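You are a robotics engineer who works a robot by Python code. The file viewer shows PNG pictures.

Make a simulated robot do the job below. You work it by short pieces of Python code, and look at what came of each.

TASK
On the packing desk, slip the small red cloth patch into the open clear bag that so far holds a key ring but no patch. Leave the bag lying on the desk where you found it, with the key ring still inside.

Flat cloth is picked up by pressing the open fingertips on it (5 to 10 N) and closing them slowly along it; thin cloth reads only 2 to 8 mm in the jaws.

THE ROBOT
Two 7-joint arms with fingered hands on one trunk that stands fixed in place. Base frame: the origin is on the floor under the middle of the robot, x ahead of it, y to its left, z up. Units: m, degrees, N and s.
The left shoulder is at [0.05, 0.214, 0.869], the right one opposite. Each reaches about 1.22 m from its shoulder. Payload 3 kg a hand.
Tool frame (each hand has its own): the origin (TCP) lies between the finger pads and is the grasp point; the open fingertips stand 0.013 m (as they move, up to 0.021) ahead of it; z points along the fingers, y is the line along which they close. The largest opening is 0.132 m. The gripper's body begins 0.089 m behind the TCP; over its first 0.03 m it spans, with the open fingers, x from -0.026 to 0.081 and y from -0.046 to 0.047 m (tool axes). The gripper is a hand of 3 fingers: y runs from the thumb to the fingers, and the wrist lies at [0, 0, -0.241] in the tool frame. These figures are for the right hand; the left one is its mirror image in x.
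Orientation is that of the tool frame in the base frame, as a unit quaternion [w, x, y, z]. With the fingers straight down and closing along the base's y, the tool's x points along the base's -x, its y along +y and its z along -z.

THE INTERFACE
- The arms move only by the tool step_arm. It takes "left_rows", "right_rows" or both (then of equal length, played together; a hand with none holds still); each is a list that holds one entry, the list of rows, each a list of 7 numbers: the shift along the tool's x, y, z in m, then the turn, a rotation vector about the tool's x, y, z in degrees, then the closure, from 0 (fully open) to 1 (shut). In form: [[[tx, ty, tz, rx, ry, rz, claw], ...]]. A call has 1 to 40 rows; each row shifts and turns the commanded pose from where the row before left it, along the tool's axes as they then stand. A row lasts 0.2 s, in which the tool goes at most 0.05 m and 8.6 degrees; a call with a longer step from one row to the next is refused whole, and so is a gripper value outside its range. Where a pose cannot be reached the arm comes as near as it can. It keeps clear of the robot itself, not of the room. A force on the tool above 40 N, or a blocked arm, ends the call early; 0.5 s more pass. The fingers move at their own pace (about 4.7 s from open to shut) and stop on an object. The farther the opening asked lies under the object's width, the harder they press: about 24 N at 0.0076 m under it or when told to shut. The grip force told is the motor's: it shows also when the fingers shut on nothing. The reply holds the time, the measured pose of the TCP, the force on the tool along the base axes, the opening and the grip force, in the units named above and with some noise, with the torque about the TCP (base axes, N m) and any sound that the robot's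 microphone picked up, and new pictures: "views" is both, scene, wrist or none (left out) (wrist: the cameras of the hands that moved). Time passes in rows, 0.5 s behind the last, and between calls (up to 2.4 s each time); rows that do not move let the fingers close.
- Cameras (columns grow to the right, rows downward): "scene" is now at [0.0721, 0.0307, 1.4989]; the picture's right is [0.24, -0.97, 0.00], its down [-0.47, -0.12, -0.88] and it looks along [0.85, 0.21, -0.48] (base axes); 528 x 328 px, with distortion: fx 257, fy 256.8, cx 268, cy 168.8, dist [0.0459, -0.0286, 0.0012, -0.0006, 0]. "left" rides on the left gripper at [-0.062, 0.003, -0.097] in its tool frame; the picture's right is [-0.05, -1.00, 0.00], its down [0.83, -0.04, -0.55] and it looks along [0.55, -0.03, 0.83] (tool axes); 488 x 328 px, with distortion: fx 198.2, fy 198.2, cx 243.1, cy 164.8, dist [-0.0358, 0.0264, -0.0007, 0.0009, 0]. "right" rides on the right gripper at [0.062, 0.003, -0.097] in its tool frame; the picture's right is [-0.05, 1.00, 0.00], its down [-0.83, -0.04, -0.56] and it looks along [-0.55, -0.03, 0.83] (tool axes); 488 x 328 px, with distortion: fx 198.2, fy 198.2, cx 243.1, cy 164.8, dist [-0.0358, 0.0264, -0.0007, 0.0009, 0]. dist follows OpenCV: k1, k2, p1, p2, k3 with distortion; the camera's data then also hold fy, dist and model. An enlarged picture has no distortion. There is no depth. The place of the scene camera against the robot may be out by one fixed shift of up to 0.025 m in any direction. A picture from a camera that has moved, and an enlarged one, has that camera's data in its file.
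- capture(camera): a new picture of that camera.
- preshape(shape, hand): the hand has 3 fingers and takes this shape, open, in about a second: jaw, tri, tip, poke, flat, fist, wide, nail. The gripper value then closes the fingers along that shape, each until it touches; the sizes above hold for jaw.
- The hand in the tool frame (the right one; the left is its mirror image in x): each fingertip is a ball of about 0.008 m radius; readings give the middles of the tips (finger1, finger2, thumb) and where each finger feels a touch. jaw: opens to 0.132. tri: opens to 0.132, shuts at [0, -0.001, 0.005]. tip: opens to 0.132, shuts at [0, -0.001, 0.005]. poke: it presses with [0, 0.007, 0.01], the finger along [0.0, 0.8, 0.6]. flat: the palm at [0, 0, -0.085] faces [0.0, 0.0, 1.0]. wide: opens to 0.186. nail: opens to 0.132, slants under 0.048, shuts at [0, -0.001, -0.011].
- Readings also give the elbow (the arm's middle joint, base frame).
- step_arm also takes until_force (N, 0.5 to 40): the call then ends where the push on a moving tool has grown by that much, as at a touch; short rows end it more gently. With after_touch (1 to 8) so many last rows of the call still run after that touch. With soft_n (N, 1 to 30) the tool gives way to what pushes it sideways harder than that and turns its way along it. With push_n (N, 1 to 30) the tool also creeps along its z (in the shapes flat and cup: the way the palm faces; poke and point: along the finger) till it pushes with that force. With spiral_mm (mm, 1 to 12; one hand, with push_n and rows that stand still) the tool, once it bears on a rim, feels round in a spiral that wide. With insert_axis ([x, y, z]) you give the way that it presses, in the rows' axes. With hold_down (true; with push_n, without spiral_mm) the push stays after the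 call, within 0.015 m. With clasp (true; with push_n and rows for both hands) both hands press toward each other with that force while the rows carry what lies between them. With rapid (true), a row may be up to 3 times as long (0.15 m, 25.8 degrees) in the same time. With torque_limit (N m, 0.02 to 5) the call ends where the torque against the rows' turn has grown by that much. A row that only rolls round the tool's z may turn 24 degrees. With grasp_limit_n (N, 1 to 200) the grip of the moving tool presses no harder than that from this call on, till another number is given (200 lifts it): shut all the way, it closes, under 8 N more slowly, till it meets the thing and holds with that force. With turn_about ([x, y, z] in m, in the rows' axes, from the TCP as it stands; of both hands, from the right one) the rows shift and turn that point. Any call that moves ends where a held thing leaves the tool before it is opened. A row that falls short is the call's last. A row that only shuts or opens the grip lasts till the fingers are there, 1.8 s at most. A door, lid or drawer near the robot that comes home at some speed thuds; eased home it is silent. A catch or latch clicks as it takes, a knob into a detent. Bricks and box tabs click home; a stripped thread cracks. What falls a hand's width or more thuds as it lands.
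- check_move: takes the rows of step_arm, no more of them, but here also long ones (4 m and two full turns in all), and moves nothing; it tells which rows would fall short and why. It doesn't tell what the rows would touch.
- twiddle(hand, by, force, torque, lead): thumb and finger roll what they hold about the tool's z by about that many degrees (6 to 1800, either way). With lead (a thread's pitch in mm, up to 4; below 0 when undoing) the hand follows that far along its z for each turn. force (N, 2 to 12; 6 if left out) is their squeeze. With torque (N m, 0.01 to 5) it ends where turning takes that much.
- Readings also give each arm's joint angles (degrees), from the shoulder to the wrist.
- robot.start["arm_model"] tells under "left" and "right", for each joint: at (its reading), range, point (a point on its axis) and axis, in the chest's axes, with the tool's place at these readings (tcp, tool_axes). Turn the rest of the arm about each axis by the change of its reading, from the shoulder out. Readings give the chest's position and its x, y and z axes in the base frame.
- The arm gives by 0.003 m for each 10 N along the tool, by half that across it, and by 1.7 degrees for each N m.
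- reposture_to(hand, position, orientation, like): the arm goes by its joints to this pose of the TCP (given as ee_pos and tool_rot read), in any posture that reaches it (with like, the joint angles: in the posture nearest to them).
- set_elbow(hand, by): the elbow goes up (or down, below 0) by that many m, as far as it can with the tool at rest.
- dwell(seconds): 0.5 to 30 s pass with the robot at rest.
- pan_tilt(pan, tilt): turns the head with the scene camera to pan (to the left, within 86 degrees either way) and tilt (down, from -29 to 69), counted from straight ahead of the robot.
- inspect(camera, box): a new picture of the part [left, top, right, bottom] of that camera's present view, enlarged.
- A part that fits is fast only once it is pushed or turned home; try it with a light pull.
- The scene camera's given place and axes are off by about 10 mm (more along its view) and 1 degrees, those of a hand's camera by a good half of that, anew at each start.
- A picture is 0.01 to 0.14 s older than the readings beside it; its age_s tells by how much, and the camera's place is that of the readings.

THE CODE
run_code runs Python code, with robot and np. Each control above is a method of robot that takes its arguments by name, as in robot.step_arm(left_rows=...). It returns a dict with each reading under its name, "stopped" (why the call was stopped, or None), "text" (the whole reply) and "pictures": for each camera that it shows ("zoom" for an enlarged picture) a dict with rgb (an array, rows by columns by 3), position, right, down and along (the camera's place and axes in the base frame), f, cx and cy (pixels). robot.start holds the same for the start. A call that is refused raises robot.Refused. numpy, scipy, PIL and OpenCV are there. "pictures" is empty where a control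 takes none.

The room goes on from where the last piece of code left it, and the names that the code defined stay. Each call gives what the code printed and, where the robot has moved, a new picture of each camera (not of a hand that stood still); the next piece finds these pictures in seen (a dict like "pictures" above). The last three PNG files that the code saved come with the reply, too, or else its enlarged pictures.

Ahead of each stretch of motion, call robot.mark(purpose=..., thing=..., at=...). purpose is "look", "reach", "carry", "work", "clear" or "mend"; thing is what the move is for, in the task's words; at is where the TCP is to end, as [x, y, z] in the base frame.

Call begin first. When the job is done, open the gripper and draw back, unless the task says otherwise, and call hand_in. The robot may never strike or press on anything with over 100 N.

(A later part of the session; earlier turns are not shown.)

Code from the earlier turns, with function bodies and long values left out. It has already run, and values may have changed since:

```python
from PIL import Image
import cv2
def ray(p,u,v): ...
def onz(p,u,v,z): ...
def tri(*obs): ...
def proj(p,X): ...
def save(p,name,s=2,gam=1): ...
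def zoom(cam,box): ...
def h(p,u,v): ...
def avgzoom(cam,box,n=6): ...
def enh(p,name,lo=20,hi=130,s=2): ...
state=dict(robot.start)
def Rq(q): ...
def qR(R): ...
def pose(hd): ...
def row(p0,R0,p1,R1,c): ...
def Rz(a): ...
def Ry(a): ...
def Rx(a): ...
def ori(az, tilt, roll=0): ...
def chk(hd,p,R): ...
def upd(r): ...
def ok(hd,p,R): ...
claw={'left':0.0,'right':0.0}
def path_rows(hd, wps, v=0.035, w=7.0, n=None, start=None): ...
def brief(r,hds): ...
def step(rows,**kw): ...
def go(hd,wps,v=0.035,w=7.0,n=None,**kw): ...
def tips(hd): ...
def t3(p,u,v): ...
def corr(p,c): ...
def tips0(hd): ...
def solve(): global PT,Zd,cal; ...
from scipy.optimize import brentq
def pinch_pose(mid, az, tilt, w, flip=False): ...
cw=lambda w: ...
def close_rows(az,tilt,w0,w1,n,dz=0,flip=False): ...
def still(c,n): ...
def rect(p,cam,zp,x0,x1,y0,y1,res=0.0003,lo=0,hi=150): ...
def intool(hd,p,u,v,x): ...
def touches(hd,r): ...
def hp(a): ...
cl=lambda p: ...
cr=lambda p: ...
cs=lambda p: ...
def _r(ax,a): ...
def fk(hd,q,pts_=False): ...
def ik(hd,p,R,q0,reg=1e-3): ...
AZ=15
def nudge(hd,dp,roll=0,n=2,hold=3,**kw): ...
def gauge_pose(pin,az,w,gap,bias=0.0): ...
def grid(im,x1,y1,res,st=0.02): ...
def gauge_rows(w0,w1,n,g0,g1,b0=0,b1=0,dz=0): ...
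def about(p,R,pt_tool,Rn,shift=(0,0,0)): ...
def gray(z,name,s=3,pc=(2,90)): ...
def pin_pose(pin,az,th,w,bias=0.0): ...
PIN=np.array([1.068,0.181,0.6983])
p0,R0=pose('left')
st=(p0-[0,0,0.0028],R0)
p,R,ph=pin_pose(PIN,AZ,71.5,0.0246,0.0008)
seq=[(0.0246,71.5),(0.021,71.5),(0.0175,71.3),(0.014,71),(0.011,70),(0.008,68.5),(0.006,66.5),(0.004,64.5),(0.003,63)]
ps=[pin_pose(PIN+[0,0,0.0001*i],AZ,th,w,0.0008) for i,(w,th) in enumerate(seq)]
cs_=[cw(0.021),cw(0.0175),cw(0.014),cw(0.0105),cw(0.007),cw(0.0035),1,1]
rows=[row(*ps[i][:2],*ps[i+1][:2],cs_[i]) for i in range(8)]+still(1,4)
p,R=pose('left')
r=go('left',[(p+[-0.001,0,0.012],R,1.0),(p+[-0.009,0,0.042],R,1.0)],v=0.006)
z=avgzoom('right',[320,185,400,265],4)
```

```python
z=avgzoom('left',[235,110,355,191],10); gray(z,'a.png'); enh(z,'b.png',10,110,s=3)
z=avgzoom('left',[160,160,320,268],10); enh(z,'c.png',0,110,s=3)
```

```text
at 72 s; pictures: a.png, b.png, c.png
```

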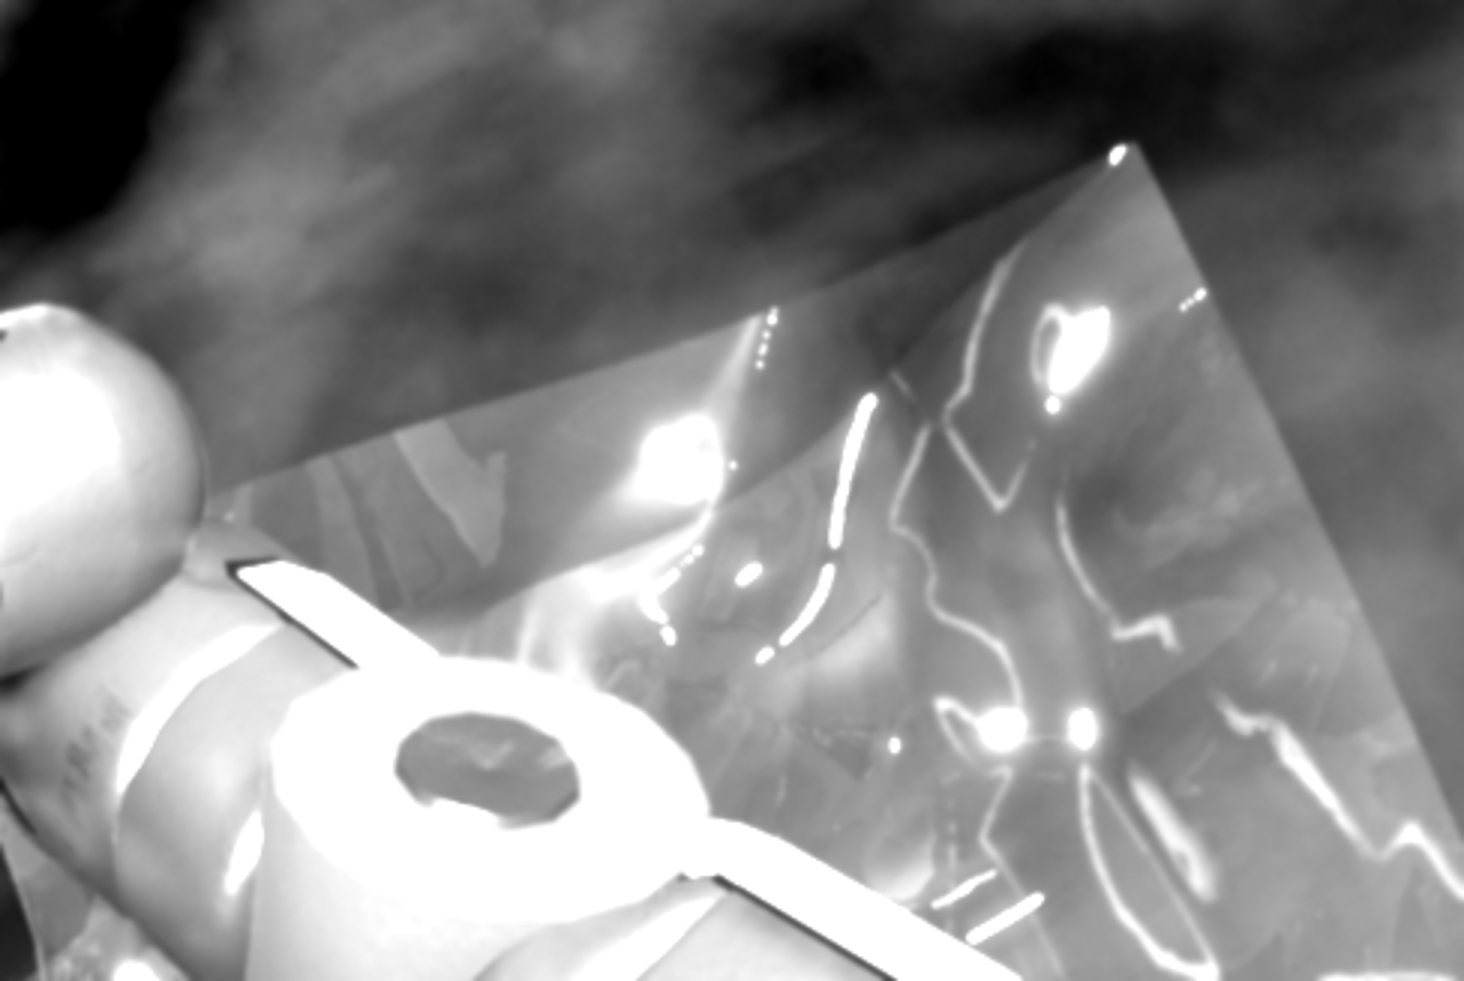

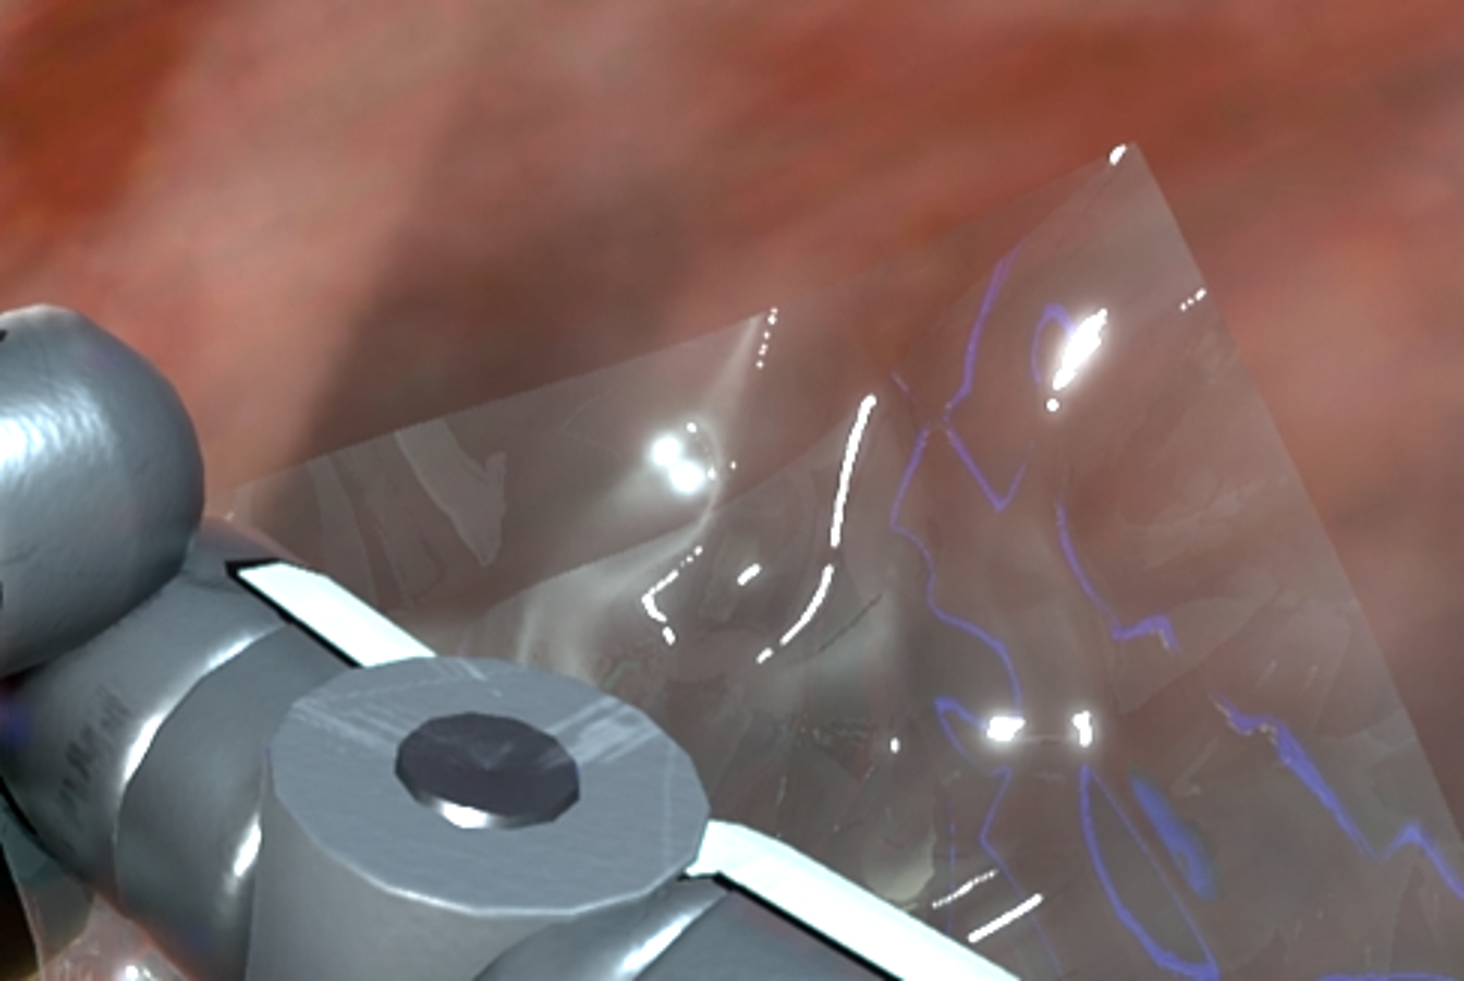

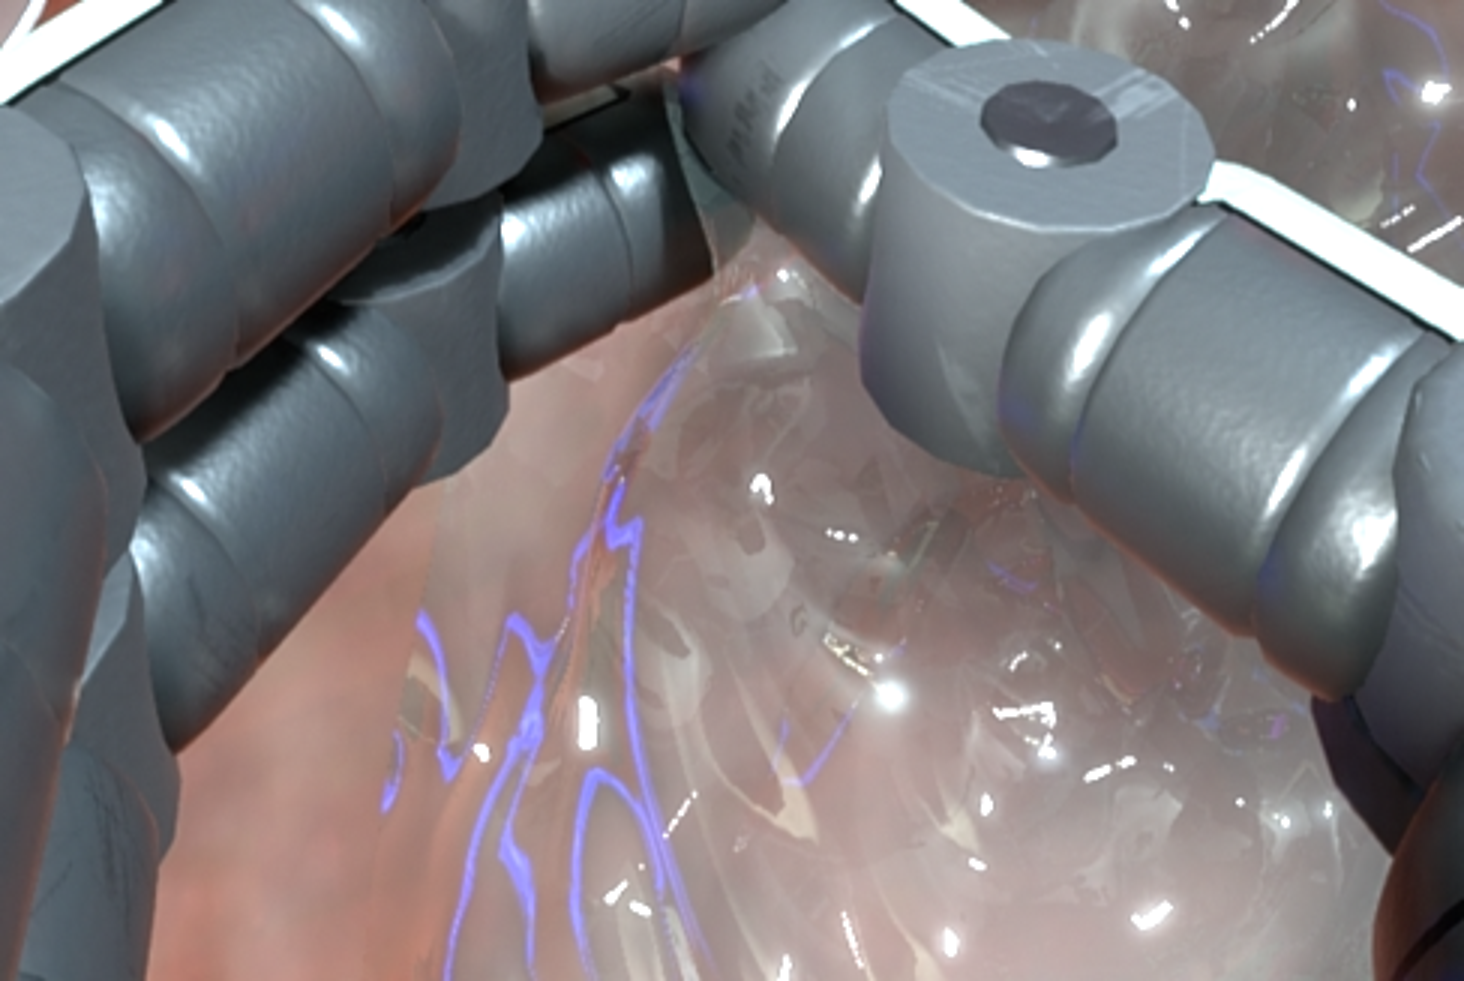

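```python
My=np.diag([1.,-1,1]); Mx=np.diag([-1.,1,1])
def pin_poseR(pin,az,th,w,bias=0.0):
    p,R,ph=pin_pose(My@np.array(pin),-az,th,w,bias); return My@p,My@R@Mx,ph
pN=(PT['pNL']+PT['pNR'])/2; up=np.array([np.cos(np.radians(8.4)),np.sin(np.radians(8.4)),0]); vp=np.array([-up[1],up[0],0])
PINR=pN+up*0.021-vp*0.017; PINR[2]=0.70; print(PINR)
for az in (20,30,38):
    for th,w in ((71,0.019),(63,0.003)):
        p,R,ph=pin_poseR(PINR,az,th,w); print(az,th,ik('right',p,R,[0,32,0,8,100,9,-20]))
AZR=30
pa,Ra,_=pin_poseR(PINR+[-0.015,-0.008,0.06],AZR,71,0.019)
p0,R0=pose('right')
wps=[([0.82,-0.17,0.92],ori(15,25,55),0.3),([0.92,-0.11,0.85],ori(24,50,112),0.6),(pa,Ra,cw(0.019))]
wps2=[([0.82,-0.17,0.92],ori(15,25,-65),0.3),([0.92,-0.11,0.85],ori(24,50,-135),0.6),(pa,Ra,cw(0.019))]
for W in (wps,wps2):
    rows=path_rows('right',W); q=state['right_joint angles']
    for a in W: q,e=ik('right',a[0],a[1],q); print(q,e)
    print(len(rows),robot.check_move(right_rows=[rows[:40]])['text'])
```

```text
[ 1.01934549 -0.0480702   0.7       ]
20 71 (array([-32.4,  30.8,  18.1,   9.8, 130.4,  10.2, -67.8]), 0.0)
20 63 (array([-28.4,  29.8,  15.5,   9.3, 110. ,   7.1, -59.9]), 0.0)
30 71 (array([-18.8,  30.5,  11.6,  10.2, 117.7,  12.5, -61.8]), 0.0)
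30 63 (array([-13. ,  29.6,   7.3,   9.5, 101.2,   9.5, -56.2]), 0.0)
38 71 (array([ -5.6,  31.1,   4.3,   8.9, 107.6,  13.6, -54.4]), 0.0)
38 63 (array([ -2.4,  30.7,   1.7,   7.5,  88.8,  11.4, -46.2]), 0.0)
[ -7.4  14.8   5.5  16.8  -1.1  14.5 -51.5] 0.0
[-14.9  18.9  12.9  17.5  58.3   5.3 -66.7] 0.0
[-24.3  27.2  17.   12.4 110.8  12.6 -62.2] 0.0
29 every row is in reach
right fingertips at the last pose, as now bent (base frame): [[1.04, -0.09, 0.802], [1.037, -0.1, 0.781], [0.954, 0.021, 0.752]]
[ -22.9   14.4   17.7   15.2  -21.    15.8 -167.1] 0.0
[  -9.8   18.9    8.5   18.  -111.7   -5.4 -138.7] 0.0
[  45.1   36.4  -31.3    1.6 -134.6   -3.3 -172. ] 0.0
41 right hand would fall short: row 17, 18, 19, 20, 21, 22, 23, 24, 25, 26, 27, 28, 29, 30, 31, 32, 33, 34, 35, 36, 37, 38, 39 (row 17: joint 7 at its end (1 is at the shoulder); short by 0.009 m and 5.0 degrees; another posture of the arm reaches the last pose)
right fingertips at the last pose, as now bent (base frame): [[1.036, -0.096, 0.802], [1.032, -0.104, 0.78], [0.952, 0.02, 0.759]]
at 72 s; pictures: scene
```

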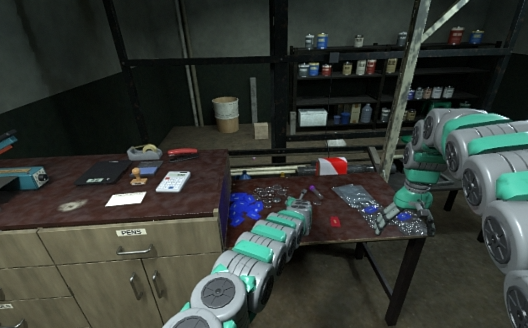

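```python
robot.mark(purpose='reach',thing='small red cloth patch',at=[float(x) for x in pa])
r=go('right',wps); print(tips('right'))
R1=r['pictures'].get('right') or robot.capture(camera='right')['pictures']['right']
zr2=avgzoom('right',[160,120,340,270],3); save(zr2,'a.png',s=3)
zr3=avgzoom('right',[0,60,170,240],5); enh(zr3,'b.png',0,130,s=3)
```

```text
t 78.1 stopped None
right {'ee_pos': [0.9948, -0.0389, 0.7739], 'tool_rot': [-0.07, 0.749, 0.323, 0.575], 'force': [0.1, 1.4, 0.1], 'torque': [0.01, -0.03, -0.05], 'width': 0.0189, 'finger_force': 0.0, 'shape': 'jaw', 'fingertips': [[0.0128, 0.018, 0.0057], [-0.0124, 0.018, 0.0059], [-0.0006, -0.0188, 0.0045]], 'joint angles': [-38.6, 29.8, 25.8, 8.2, 97.5, 13.5, -44.0], "joints allow a turn about the tool's z of": [240.0, -150.0]}
[[ 1.0113 -0.0451  0.7884]
 [ 1.0081 -0.0552  0.7655]
 [ 0.9878 -0.0223  0.7669]]
at 78 s; pictures: scene, right, a.png, b.png
```

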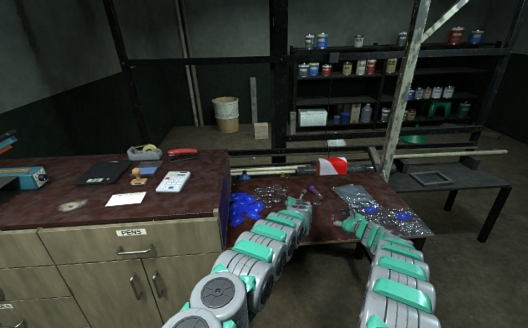

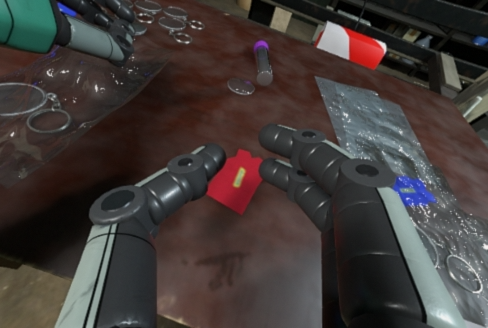

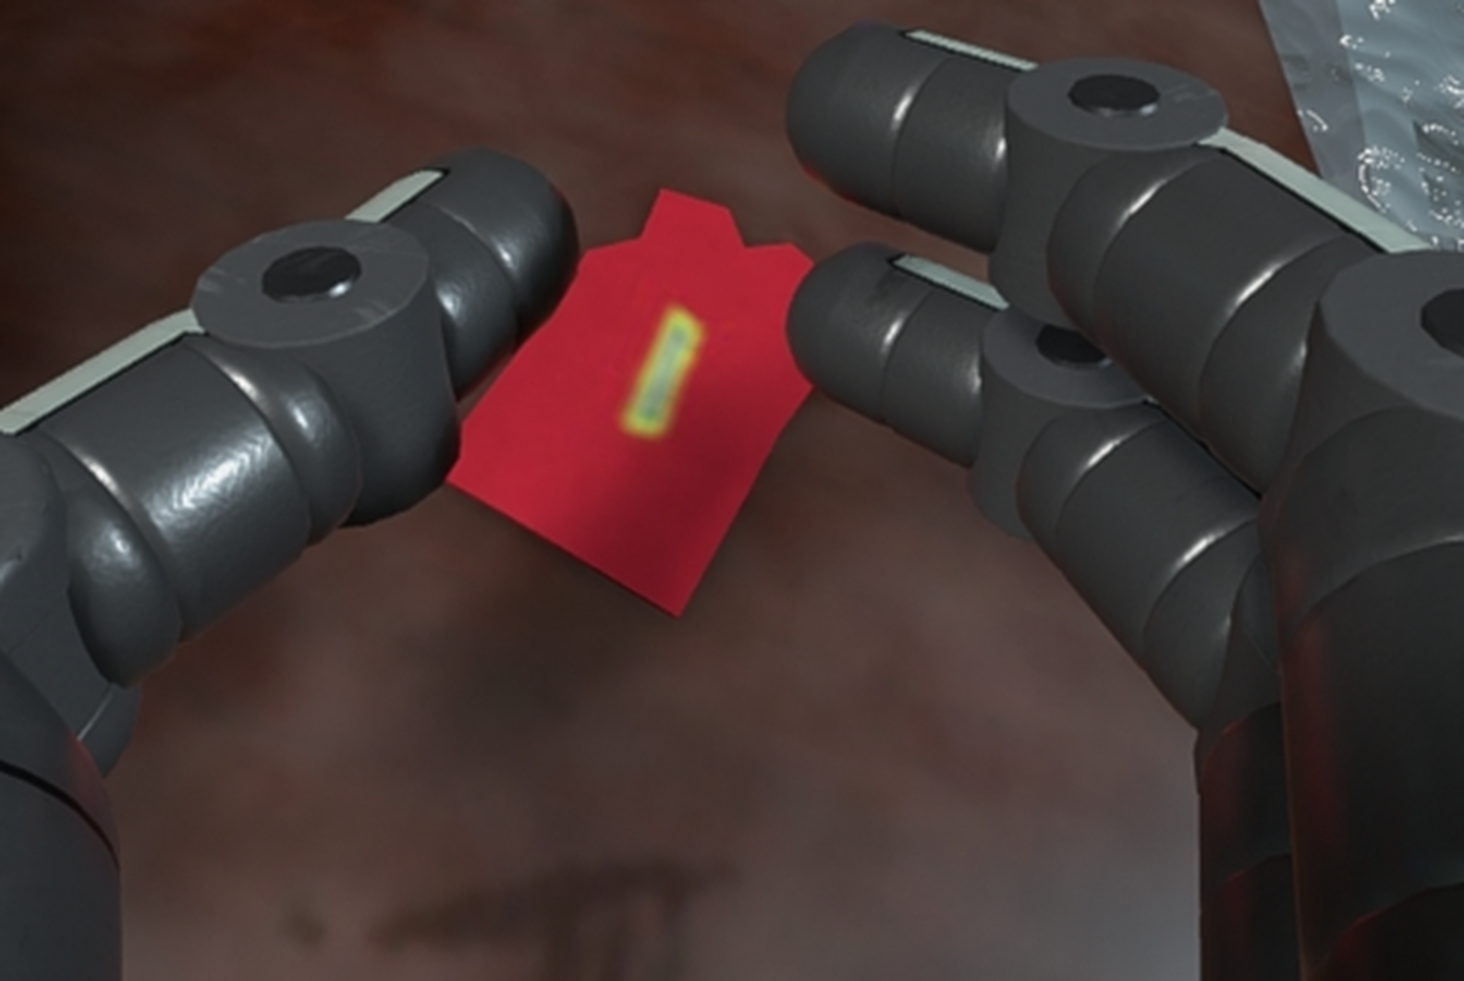

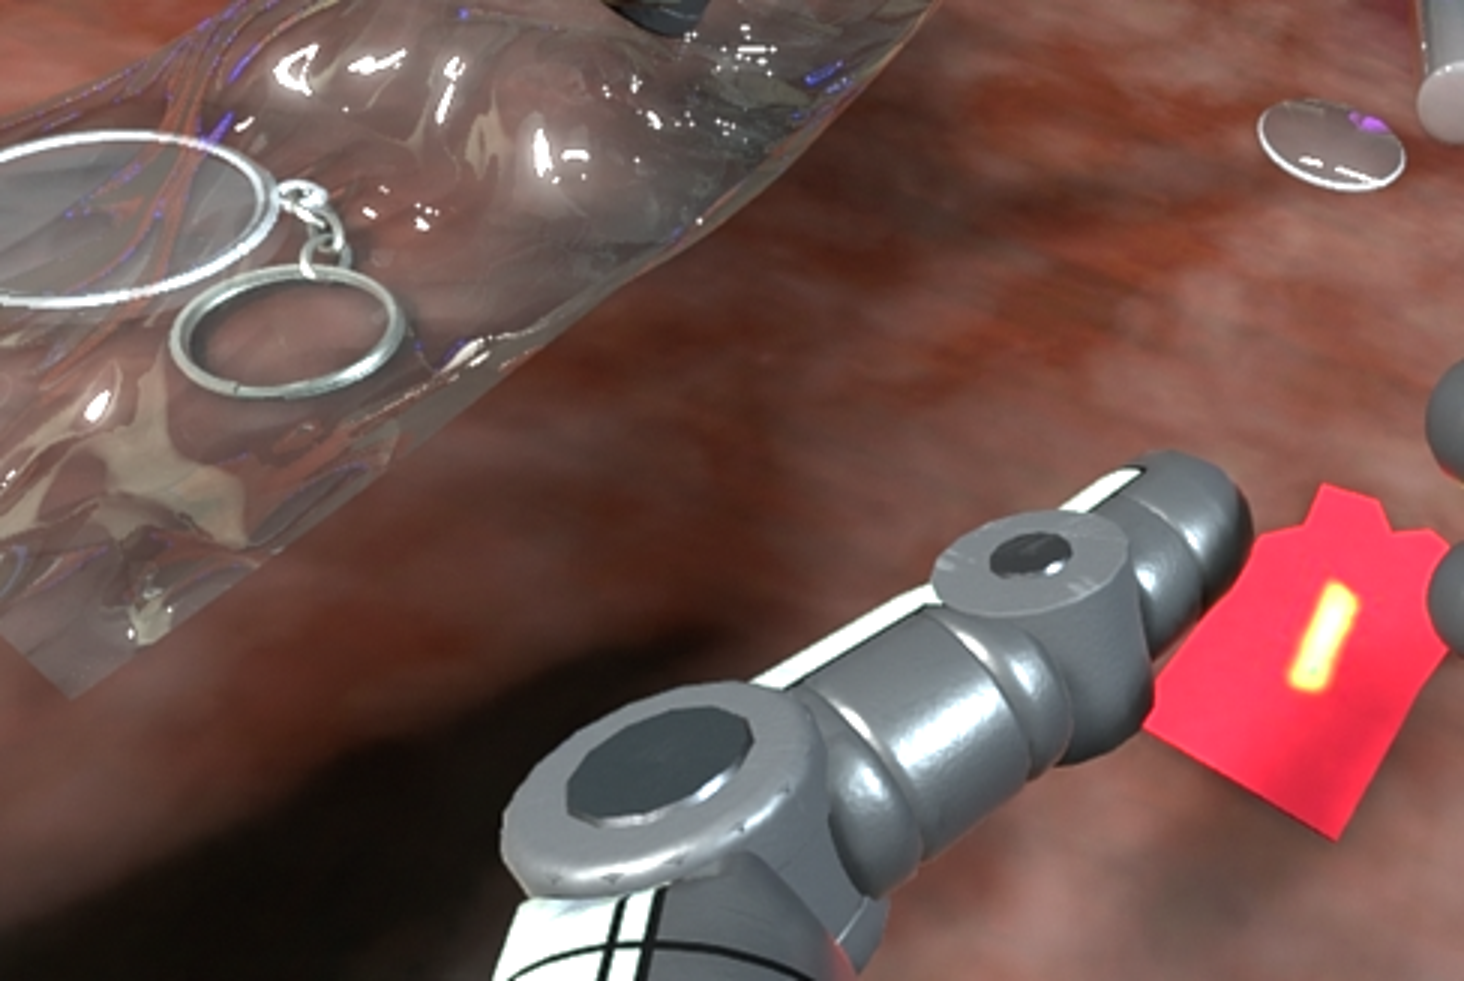

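```python
for k,uv in {'NL':(446,481),'NR':(680,616),'FL':(661,189)}.items(): print(k,onz(*t3(cr(zr2),*uv),0.7015).round(4),PT['p'+k].round(4))
for T in tips('right'): print(proj(cr(zr2),T)*3)
zr4=avgzoom('right',[60,20,190,107],8); enh(zr4,'a.png',0,120,s=3); gray(zr4,'b.png')
```

```text
NL [ 0.9968 -0.0151  0.7015] [ 0.9931 -0.0143  0.7011]
NR [ 1.0025 -0.0521  0.7015] [ 0.9991 -0.0543  0.7009]
FL [ 1.063  -0.005   0.7015] [ 1.0598 -0.0073  0.7009]
[887.47846455 118.33471611]
[876.89153907 347.6352835 ]
[492.42356835 267.46874038]
at 78 s; pictures: a.png, b.png
```

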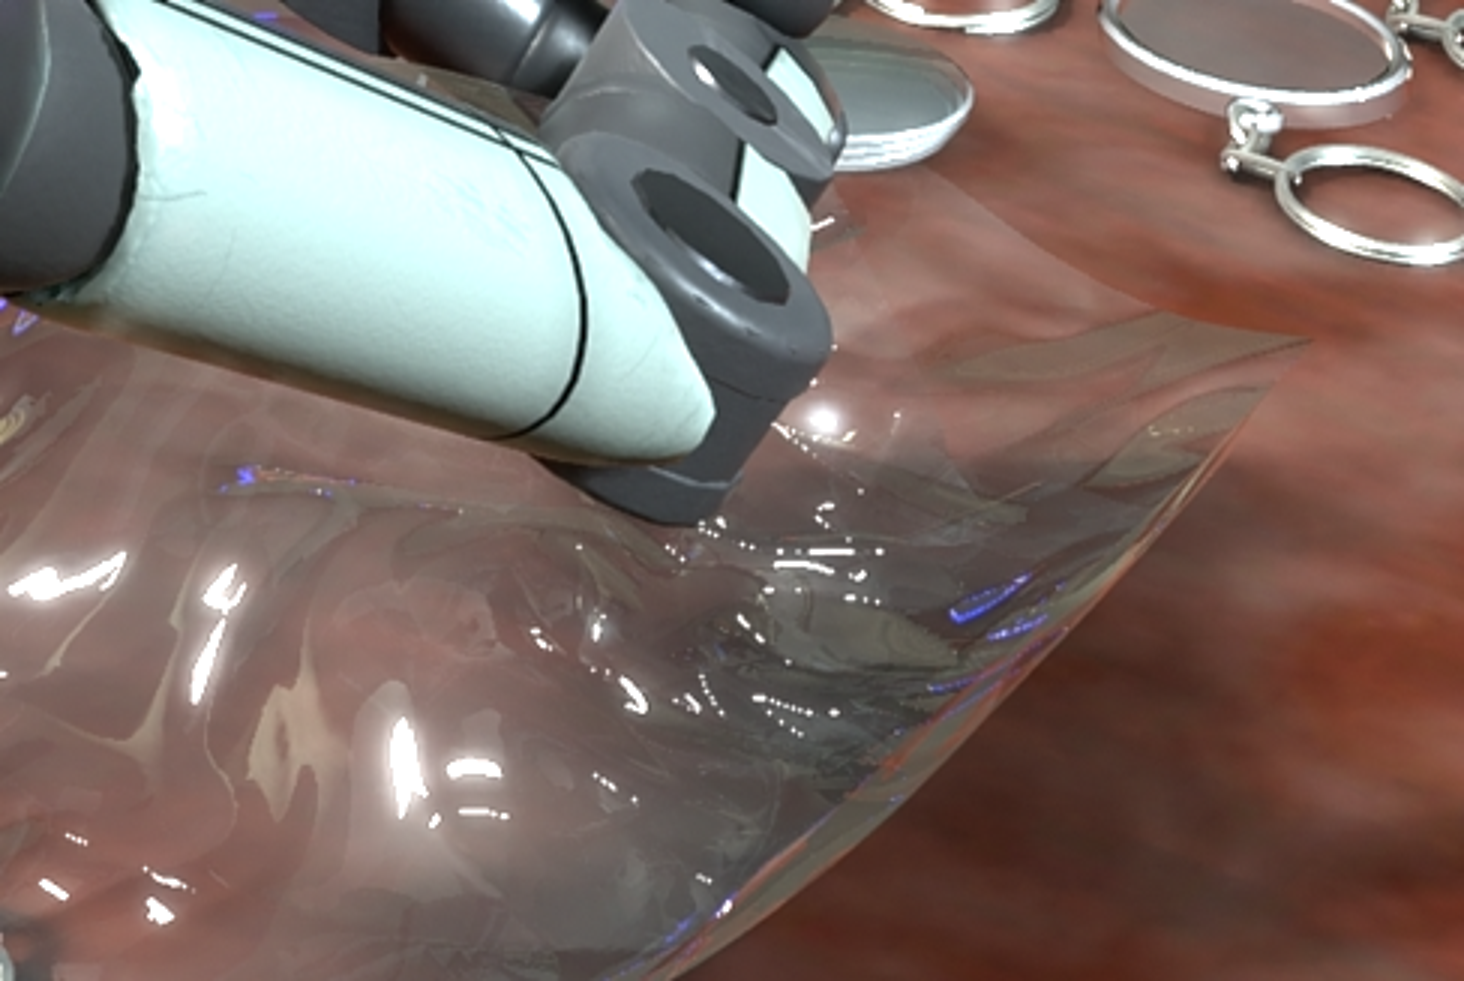

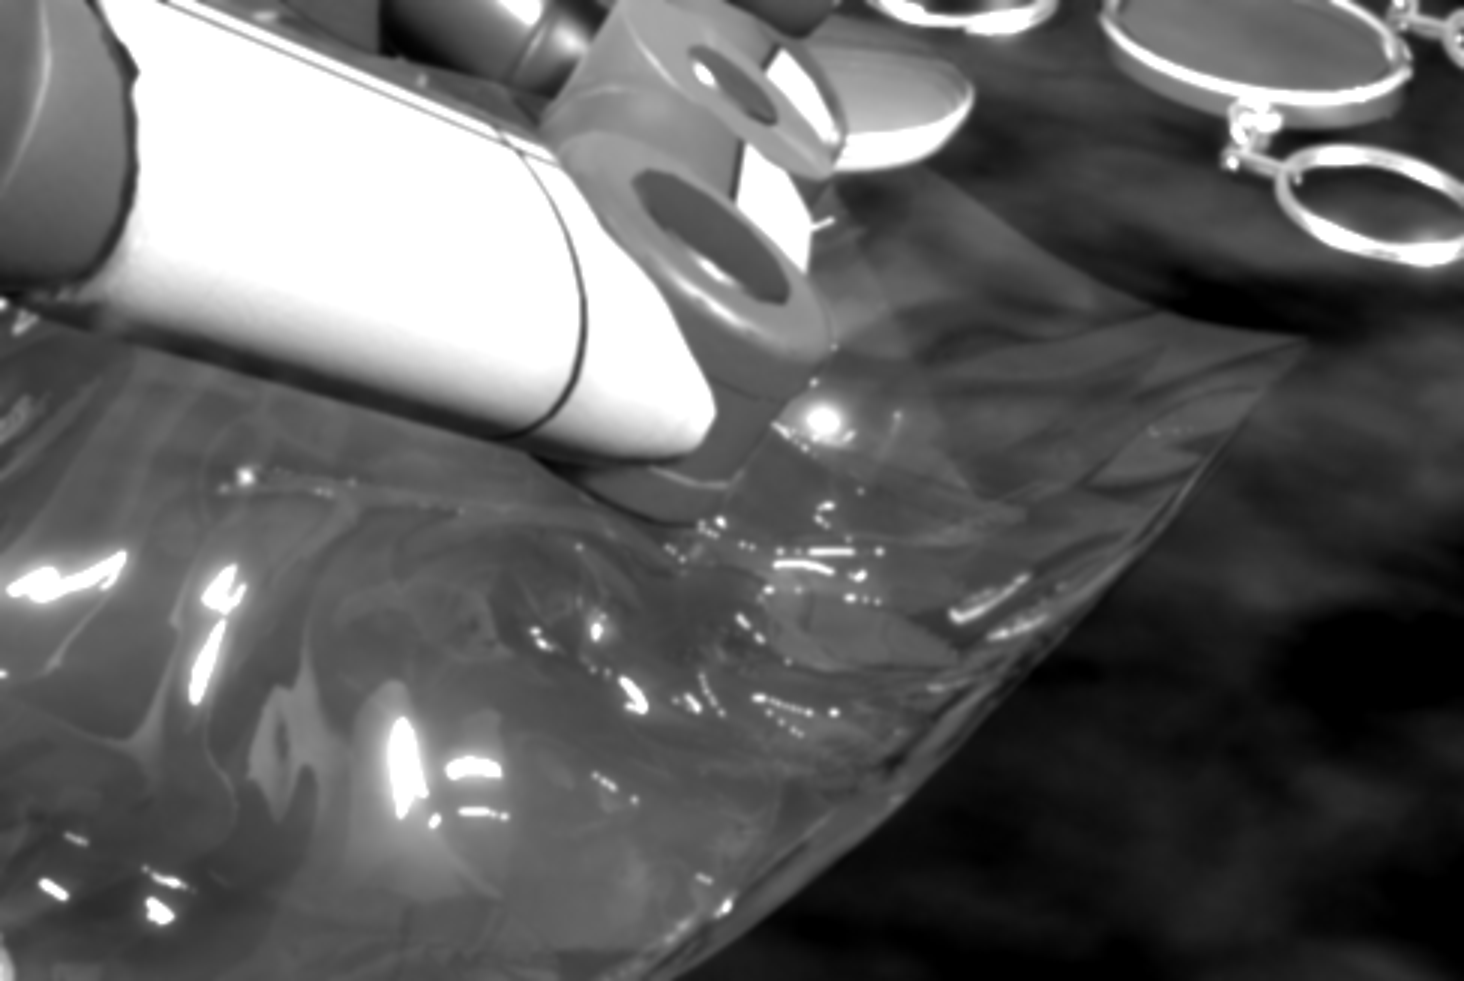

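```python
zl14=zoom('left',[235,110,355,191])
def dens(P,n=200):
    P=np.array(P,float); s=np.r_[0,np.cumsum(np.linalg.norm(np.diff(P,axis=0),axis=1))]; t=np.linspace(0,s[-1],n)
    return np.stack([np.interp(t,s,P[:,k]) for k in range(2)],1)
def curve(pa_,A,pb_,B,sa=3,sb=3):
    out=[]
    for a in A:
        best=min(((tri((pa_,a[0]/sa,a[1]/sa),(pb_,b[0]/sb,b[1]/sb)),b) for b in dens(B,120)),key=lambda t:t[0][1][0])
        print(a,best[1].round(),best[0][0].round(4),best[0][1][0]); out.append(best[0][0])
    return np.array(out)
print(tri(t3(cl(zl14),1137,143),t3(cr(zr4),1310,340)))
curve(cl(zl14),[(1000,205),(773,308),(550,387),(400,432),(215,495)],cr(zr4),[(1310,340),(1160,310),(1040,250),(930,170),(830,100)])
curve(cl(zl14),[(1025,240),(900,365),(730,500),(600,560),(480,610)],cr(zr4),[(1310,340),(1200,395),(1100,455),(1000,500),(900,545),(750,550)])
```

```text
(array([1.08823495, 0.1161137 , 0.74887652]), [0.0012, 0.0012])
(1000, 205) [1225.  323.] [1.0848 0.1231 0.7489] 0.0
(773, 308) [1125.  292.] [1.0823 0.1344 0.7476] 0.0
(550, 387) [1020.  236.] [1.0793 0.1457 0.7488] 0.0
(400, 432) [942. 179.] [1.0766 0.153  0.7515] 0.0
(215, 495) [838. 105.] [1.0723 0.1616 0.7555] 0.0
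(1025, 240) [1241.  374.] [1.0858 0.1222 0.7441] 0.0
(900, 365) [1178.  408.] [1.0834 0.1292 0.7381] 0.0001
(730, 500) [1108.  450.] [1.0823 0.1398 0.729 ] 0.0001
(600, 560) [1066.  470.] [1.0834 0.1489 0.7222] 0.0001
(480, 610) [1024.  489.] [1.0848 0.1584 0.7152] 0.0
at 78 s; pictures: 465_zoom.png
```

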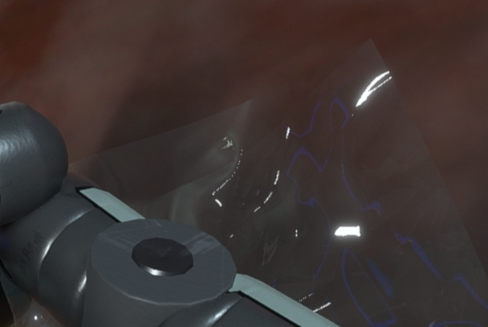

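```python
pN=np.array([0.998,-0.033,0.70])
PINR=pN+up*0.021-vp*0.017
p,R,ph=pin_poseR(PINR+[0,0,0.007],AZR,71,0.0185,0.0003)
robot.mark(purpose='reach',thing='small red cloth patch',at=[float(x) for x in p-[0,0,0.006]])
r=go('right',[(p+[-0.003,-0.002,0.02],R,claw['right']),(p,R,claw['right'])],v=0.013); print(tips('right'))
zr5=avgzoom('right',[170,100,330,208],3); save(zr5,'a.png',s=3)
im=rect(zr5,'right',0.7012,0.97,1.08,-0.09,0.02,0.00015,0,200)
for T in tips('right')[1:]: cv2.circle(im,(int((0.02-T[1])/0.00015),int((1.08-T[0])/0.00015)),6,(0,255,0),2)
Image.fromarray(grid(im,1.08,0.02,0.00015,0.01)).save('b.png')
```

```text
t 79.7 stopped None
right {'ee_pos': [1.0089, -0.0296, 0.7219], 'tool_rot': [-0.065, 0.745, 0.323, 0.58], 'force': [0.2, 0.5, 0.2], 'torque': [0.01, -0.01, -0.03], 'width': 0.0188, 'finger_force': 0.0, 'shape': 'jaw', 'fingertips': [[0.0114, 0.0166, 0.0058], [-0.0119, 0.0164, 0.0066], [-0.0006, -0.0188, 0.0045]], 'joint angles': [-35.9, 33.3, 22.3, 6.1, 106.1, 13.4, -43.7], "joints allow a turn about the tool's z of": [240.0, -140.0]}
[[ 1.0243 -0.0352  0.735 ]
 [ 1.022  -0.0442  0.7136]
 [ 1.0021 -0.013   0.7147]]
at 80 s; pictures: scene, right, a.png, b.png
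```

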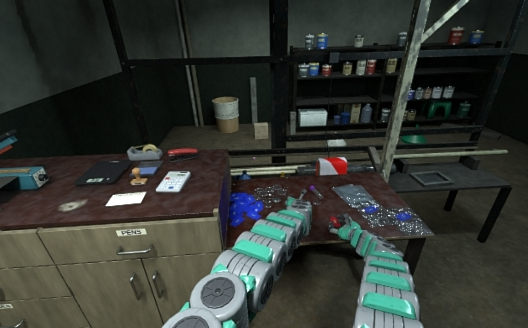

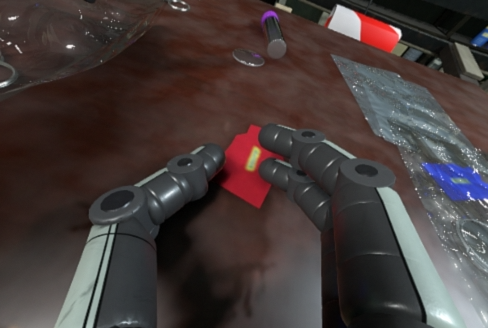

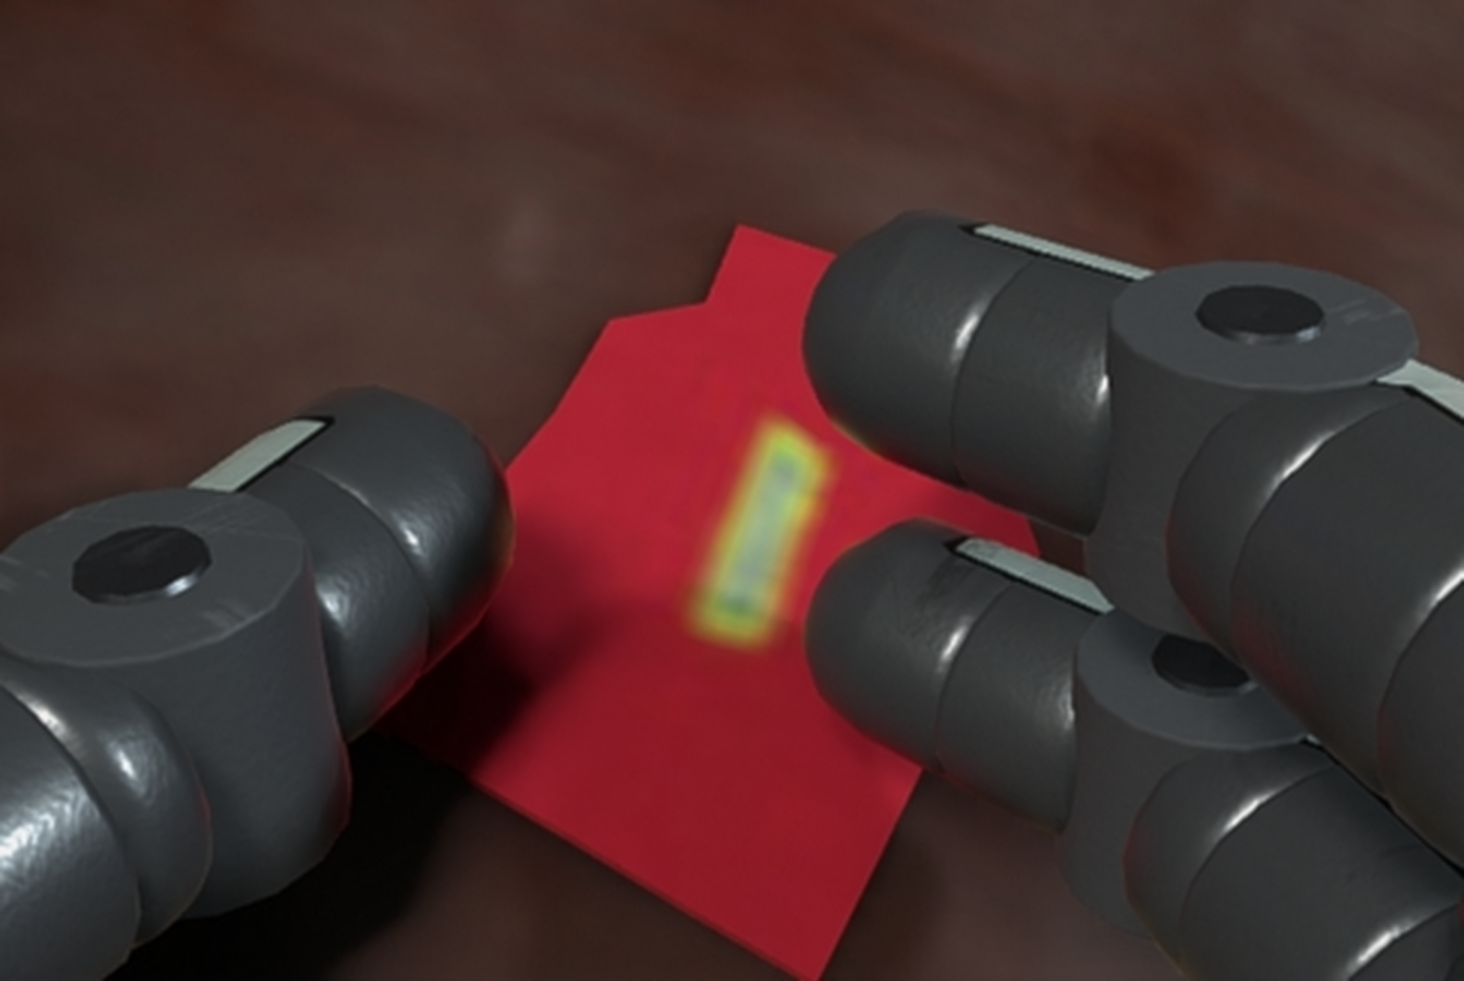

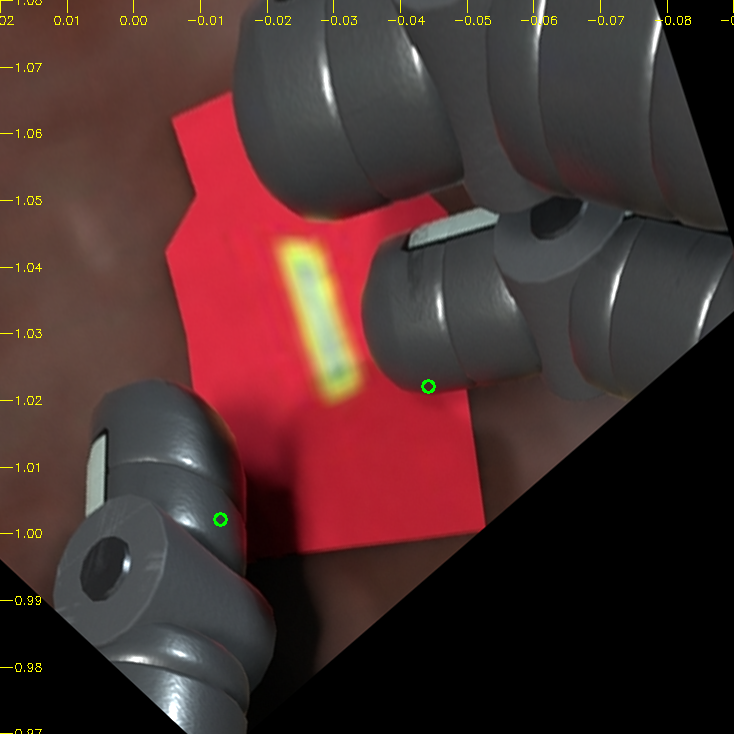

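```python
robot.mark(purpose='work',thing='pinch up the red cloth patch',at=[1.012,-0.034,0.716])
r=nudge('right',[0.0005,-0.0017,-0.0072],0,n=6,hold=4)
zr5=avgzoom('right',[170,110,330,218],3); save(zr5,'a.png',s=2)
```

```text
t 81.9 stopped None
right {'ee_pos': [1.0074, -0.032, 0.715], 'tool_rot': [-0.065, 0.745, 0.323, 0.58], 'force': [-0.5, 0.5, 5.7], 'mean force': [-0.7, 0.18, 5.5], 'torque': [0.05, 0.04, 0.02], 'width': 0.0182, 'finger_force': 0.1, 'shape': 'jaw', 'fingertips': [[0.0114, 0.0166, 0.0058], [-0.0125, 0.0176, 0.0049], [-0.0005, -0.0184, 0.0042]], 'touch': [None, None, [-0.0053, -0.0203, 0.0117]], 'joint angles': [-33.4, 33.0, 20.9, 6.6, 108.0, 13.4, -46.9], "joints allow a turn about the tool's z of": [240.0, -140.0]}
[[ 1.0228 -0.0376  0.7281]
 [ 1.0197 -0.0485  0.707 ]
 [ 1.0006 -0.0158  0.7081]] [None, None, array([ 1.0051, -0.0127,  0.7008])]
at 82 s; pictures: scene, right, a.png
```

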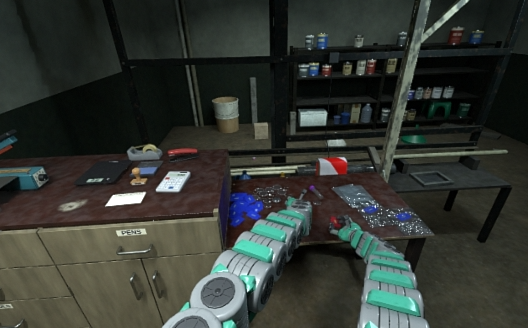

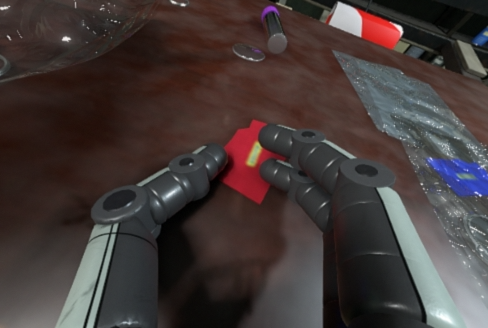

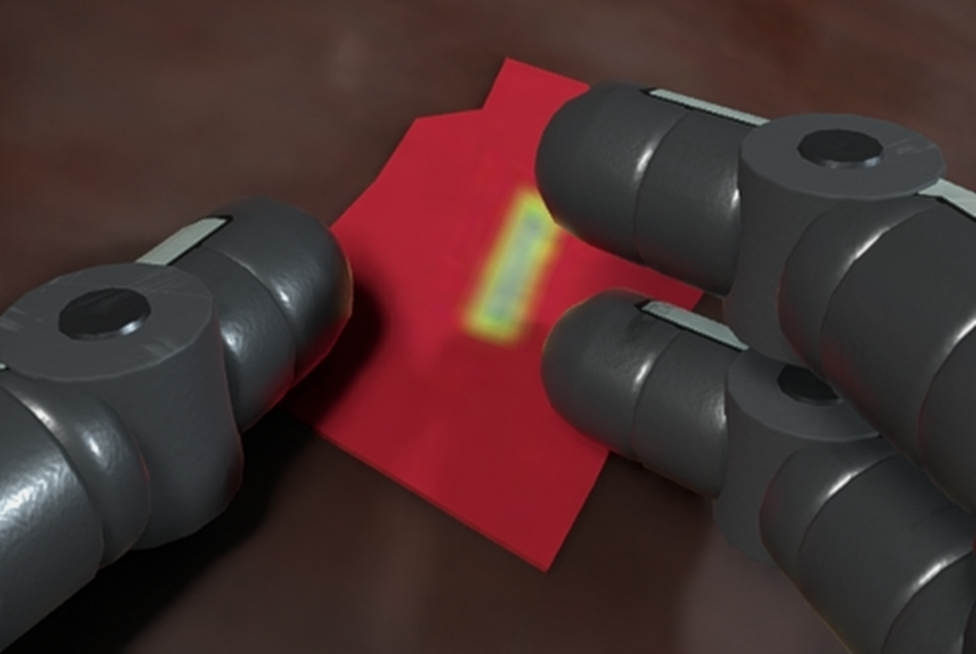

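```python
seq=[(0.0185,71),(0.0155,71),(0.0125,70.5),(0.0095,69.5),(0.007,68),(0.005,66),(0.003,64)]
ps=[pin_poseR(PINR+[0,0,0.00005*i],AZR,th,w,0.0003) for i,(w,th) in enumerate(seq)]; print([round(a[2],1) for a in ps])
cs_=[cw(0.0152),cw(0.0118),cw(0.0084),cw(0.005),cw(0.0016),1]
rows=[row(*ps[i][:2],*ps[i+1][:2],cs_[i]) for i in range(6)]+still(1,4)
r=step({'right':rows},grasp_limit_n=12); print(tips('right'),touches('right',r))
zr6=avgzoom('right',[170,110,330,218],3); save(zr6,'a.png',s=3,gam=0.8)
```

```text
[17.1, 18.6, 20.3, 22.4, 24.4, 25.9, 28.3]
t 83.4 stopped stopped in row 4 (right hand): the held thing left the tool; the commanded pose is now the measured one
right {'ee_pos': [1.0094, -0.0379, 0.7158], 'tool_rot': [-0.027, 0.738, 0.371, 0.563], 'force': [0.5, -0.2, 5.6], 'torque': [-0.05, -0.09, -0.01], 'width': 0.0034, 'finger_force': 12.0, 'shape': 'jaw', 'fingertips': [[0.0127, 0.0049, 0.0026], [-0.0121, 0.0086, 0.0025], [-0.0003, -0.002, -0.0004]], 'touch': [None, [-0.016, 0.0059, 0.0126], None], 'joint angles': [-32.1, 32.6, 20.2, 6.4, 101.4, 12.5, -48.2], "joints allow a turn about the tool's z of": [240.0, -140.0]}
stopped in row 4 (right hand) the held thing left the tool; the commanded pose is now the measured one
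[[ 1.0155 -0.0337  0.7275]
 [ 1.0153 -0.0492  0.7078]
 [ 1.0079 -0.0368  0.7149]] [None, array([ 1.0216, -0.0447,  0.6998]), None]
at 83 s; pictures: scene, right, a.png
```

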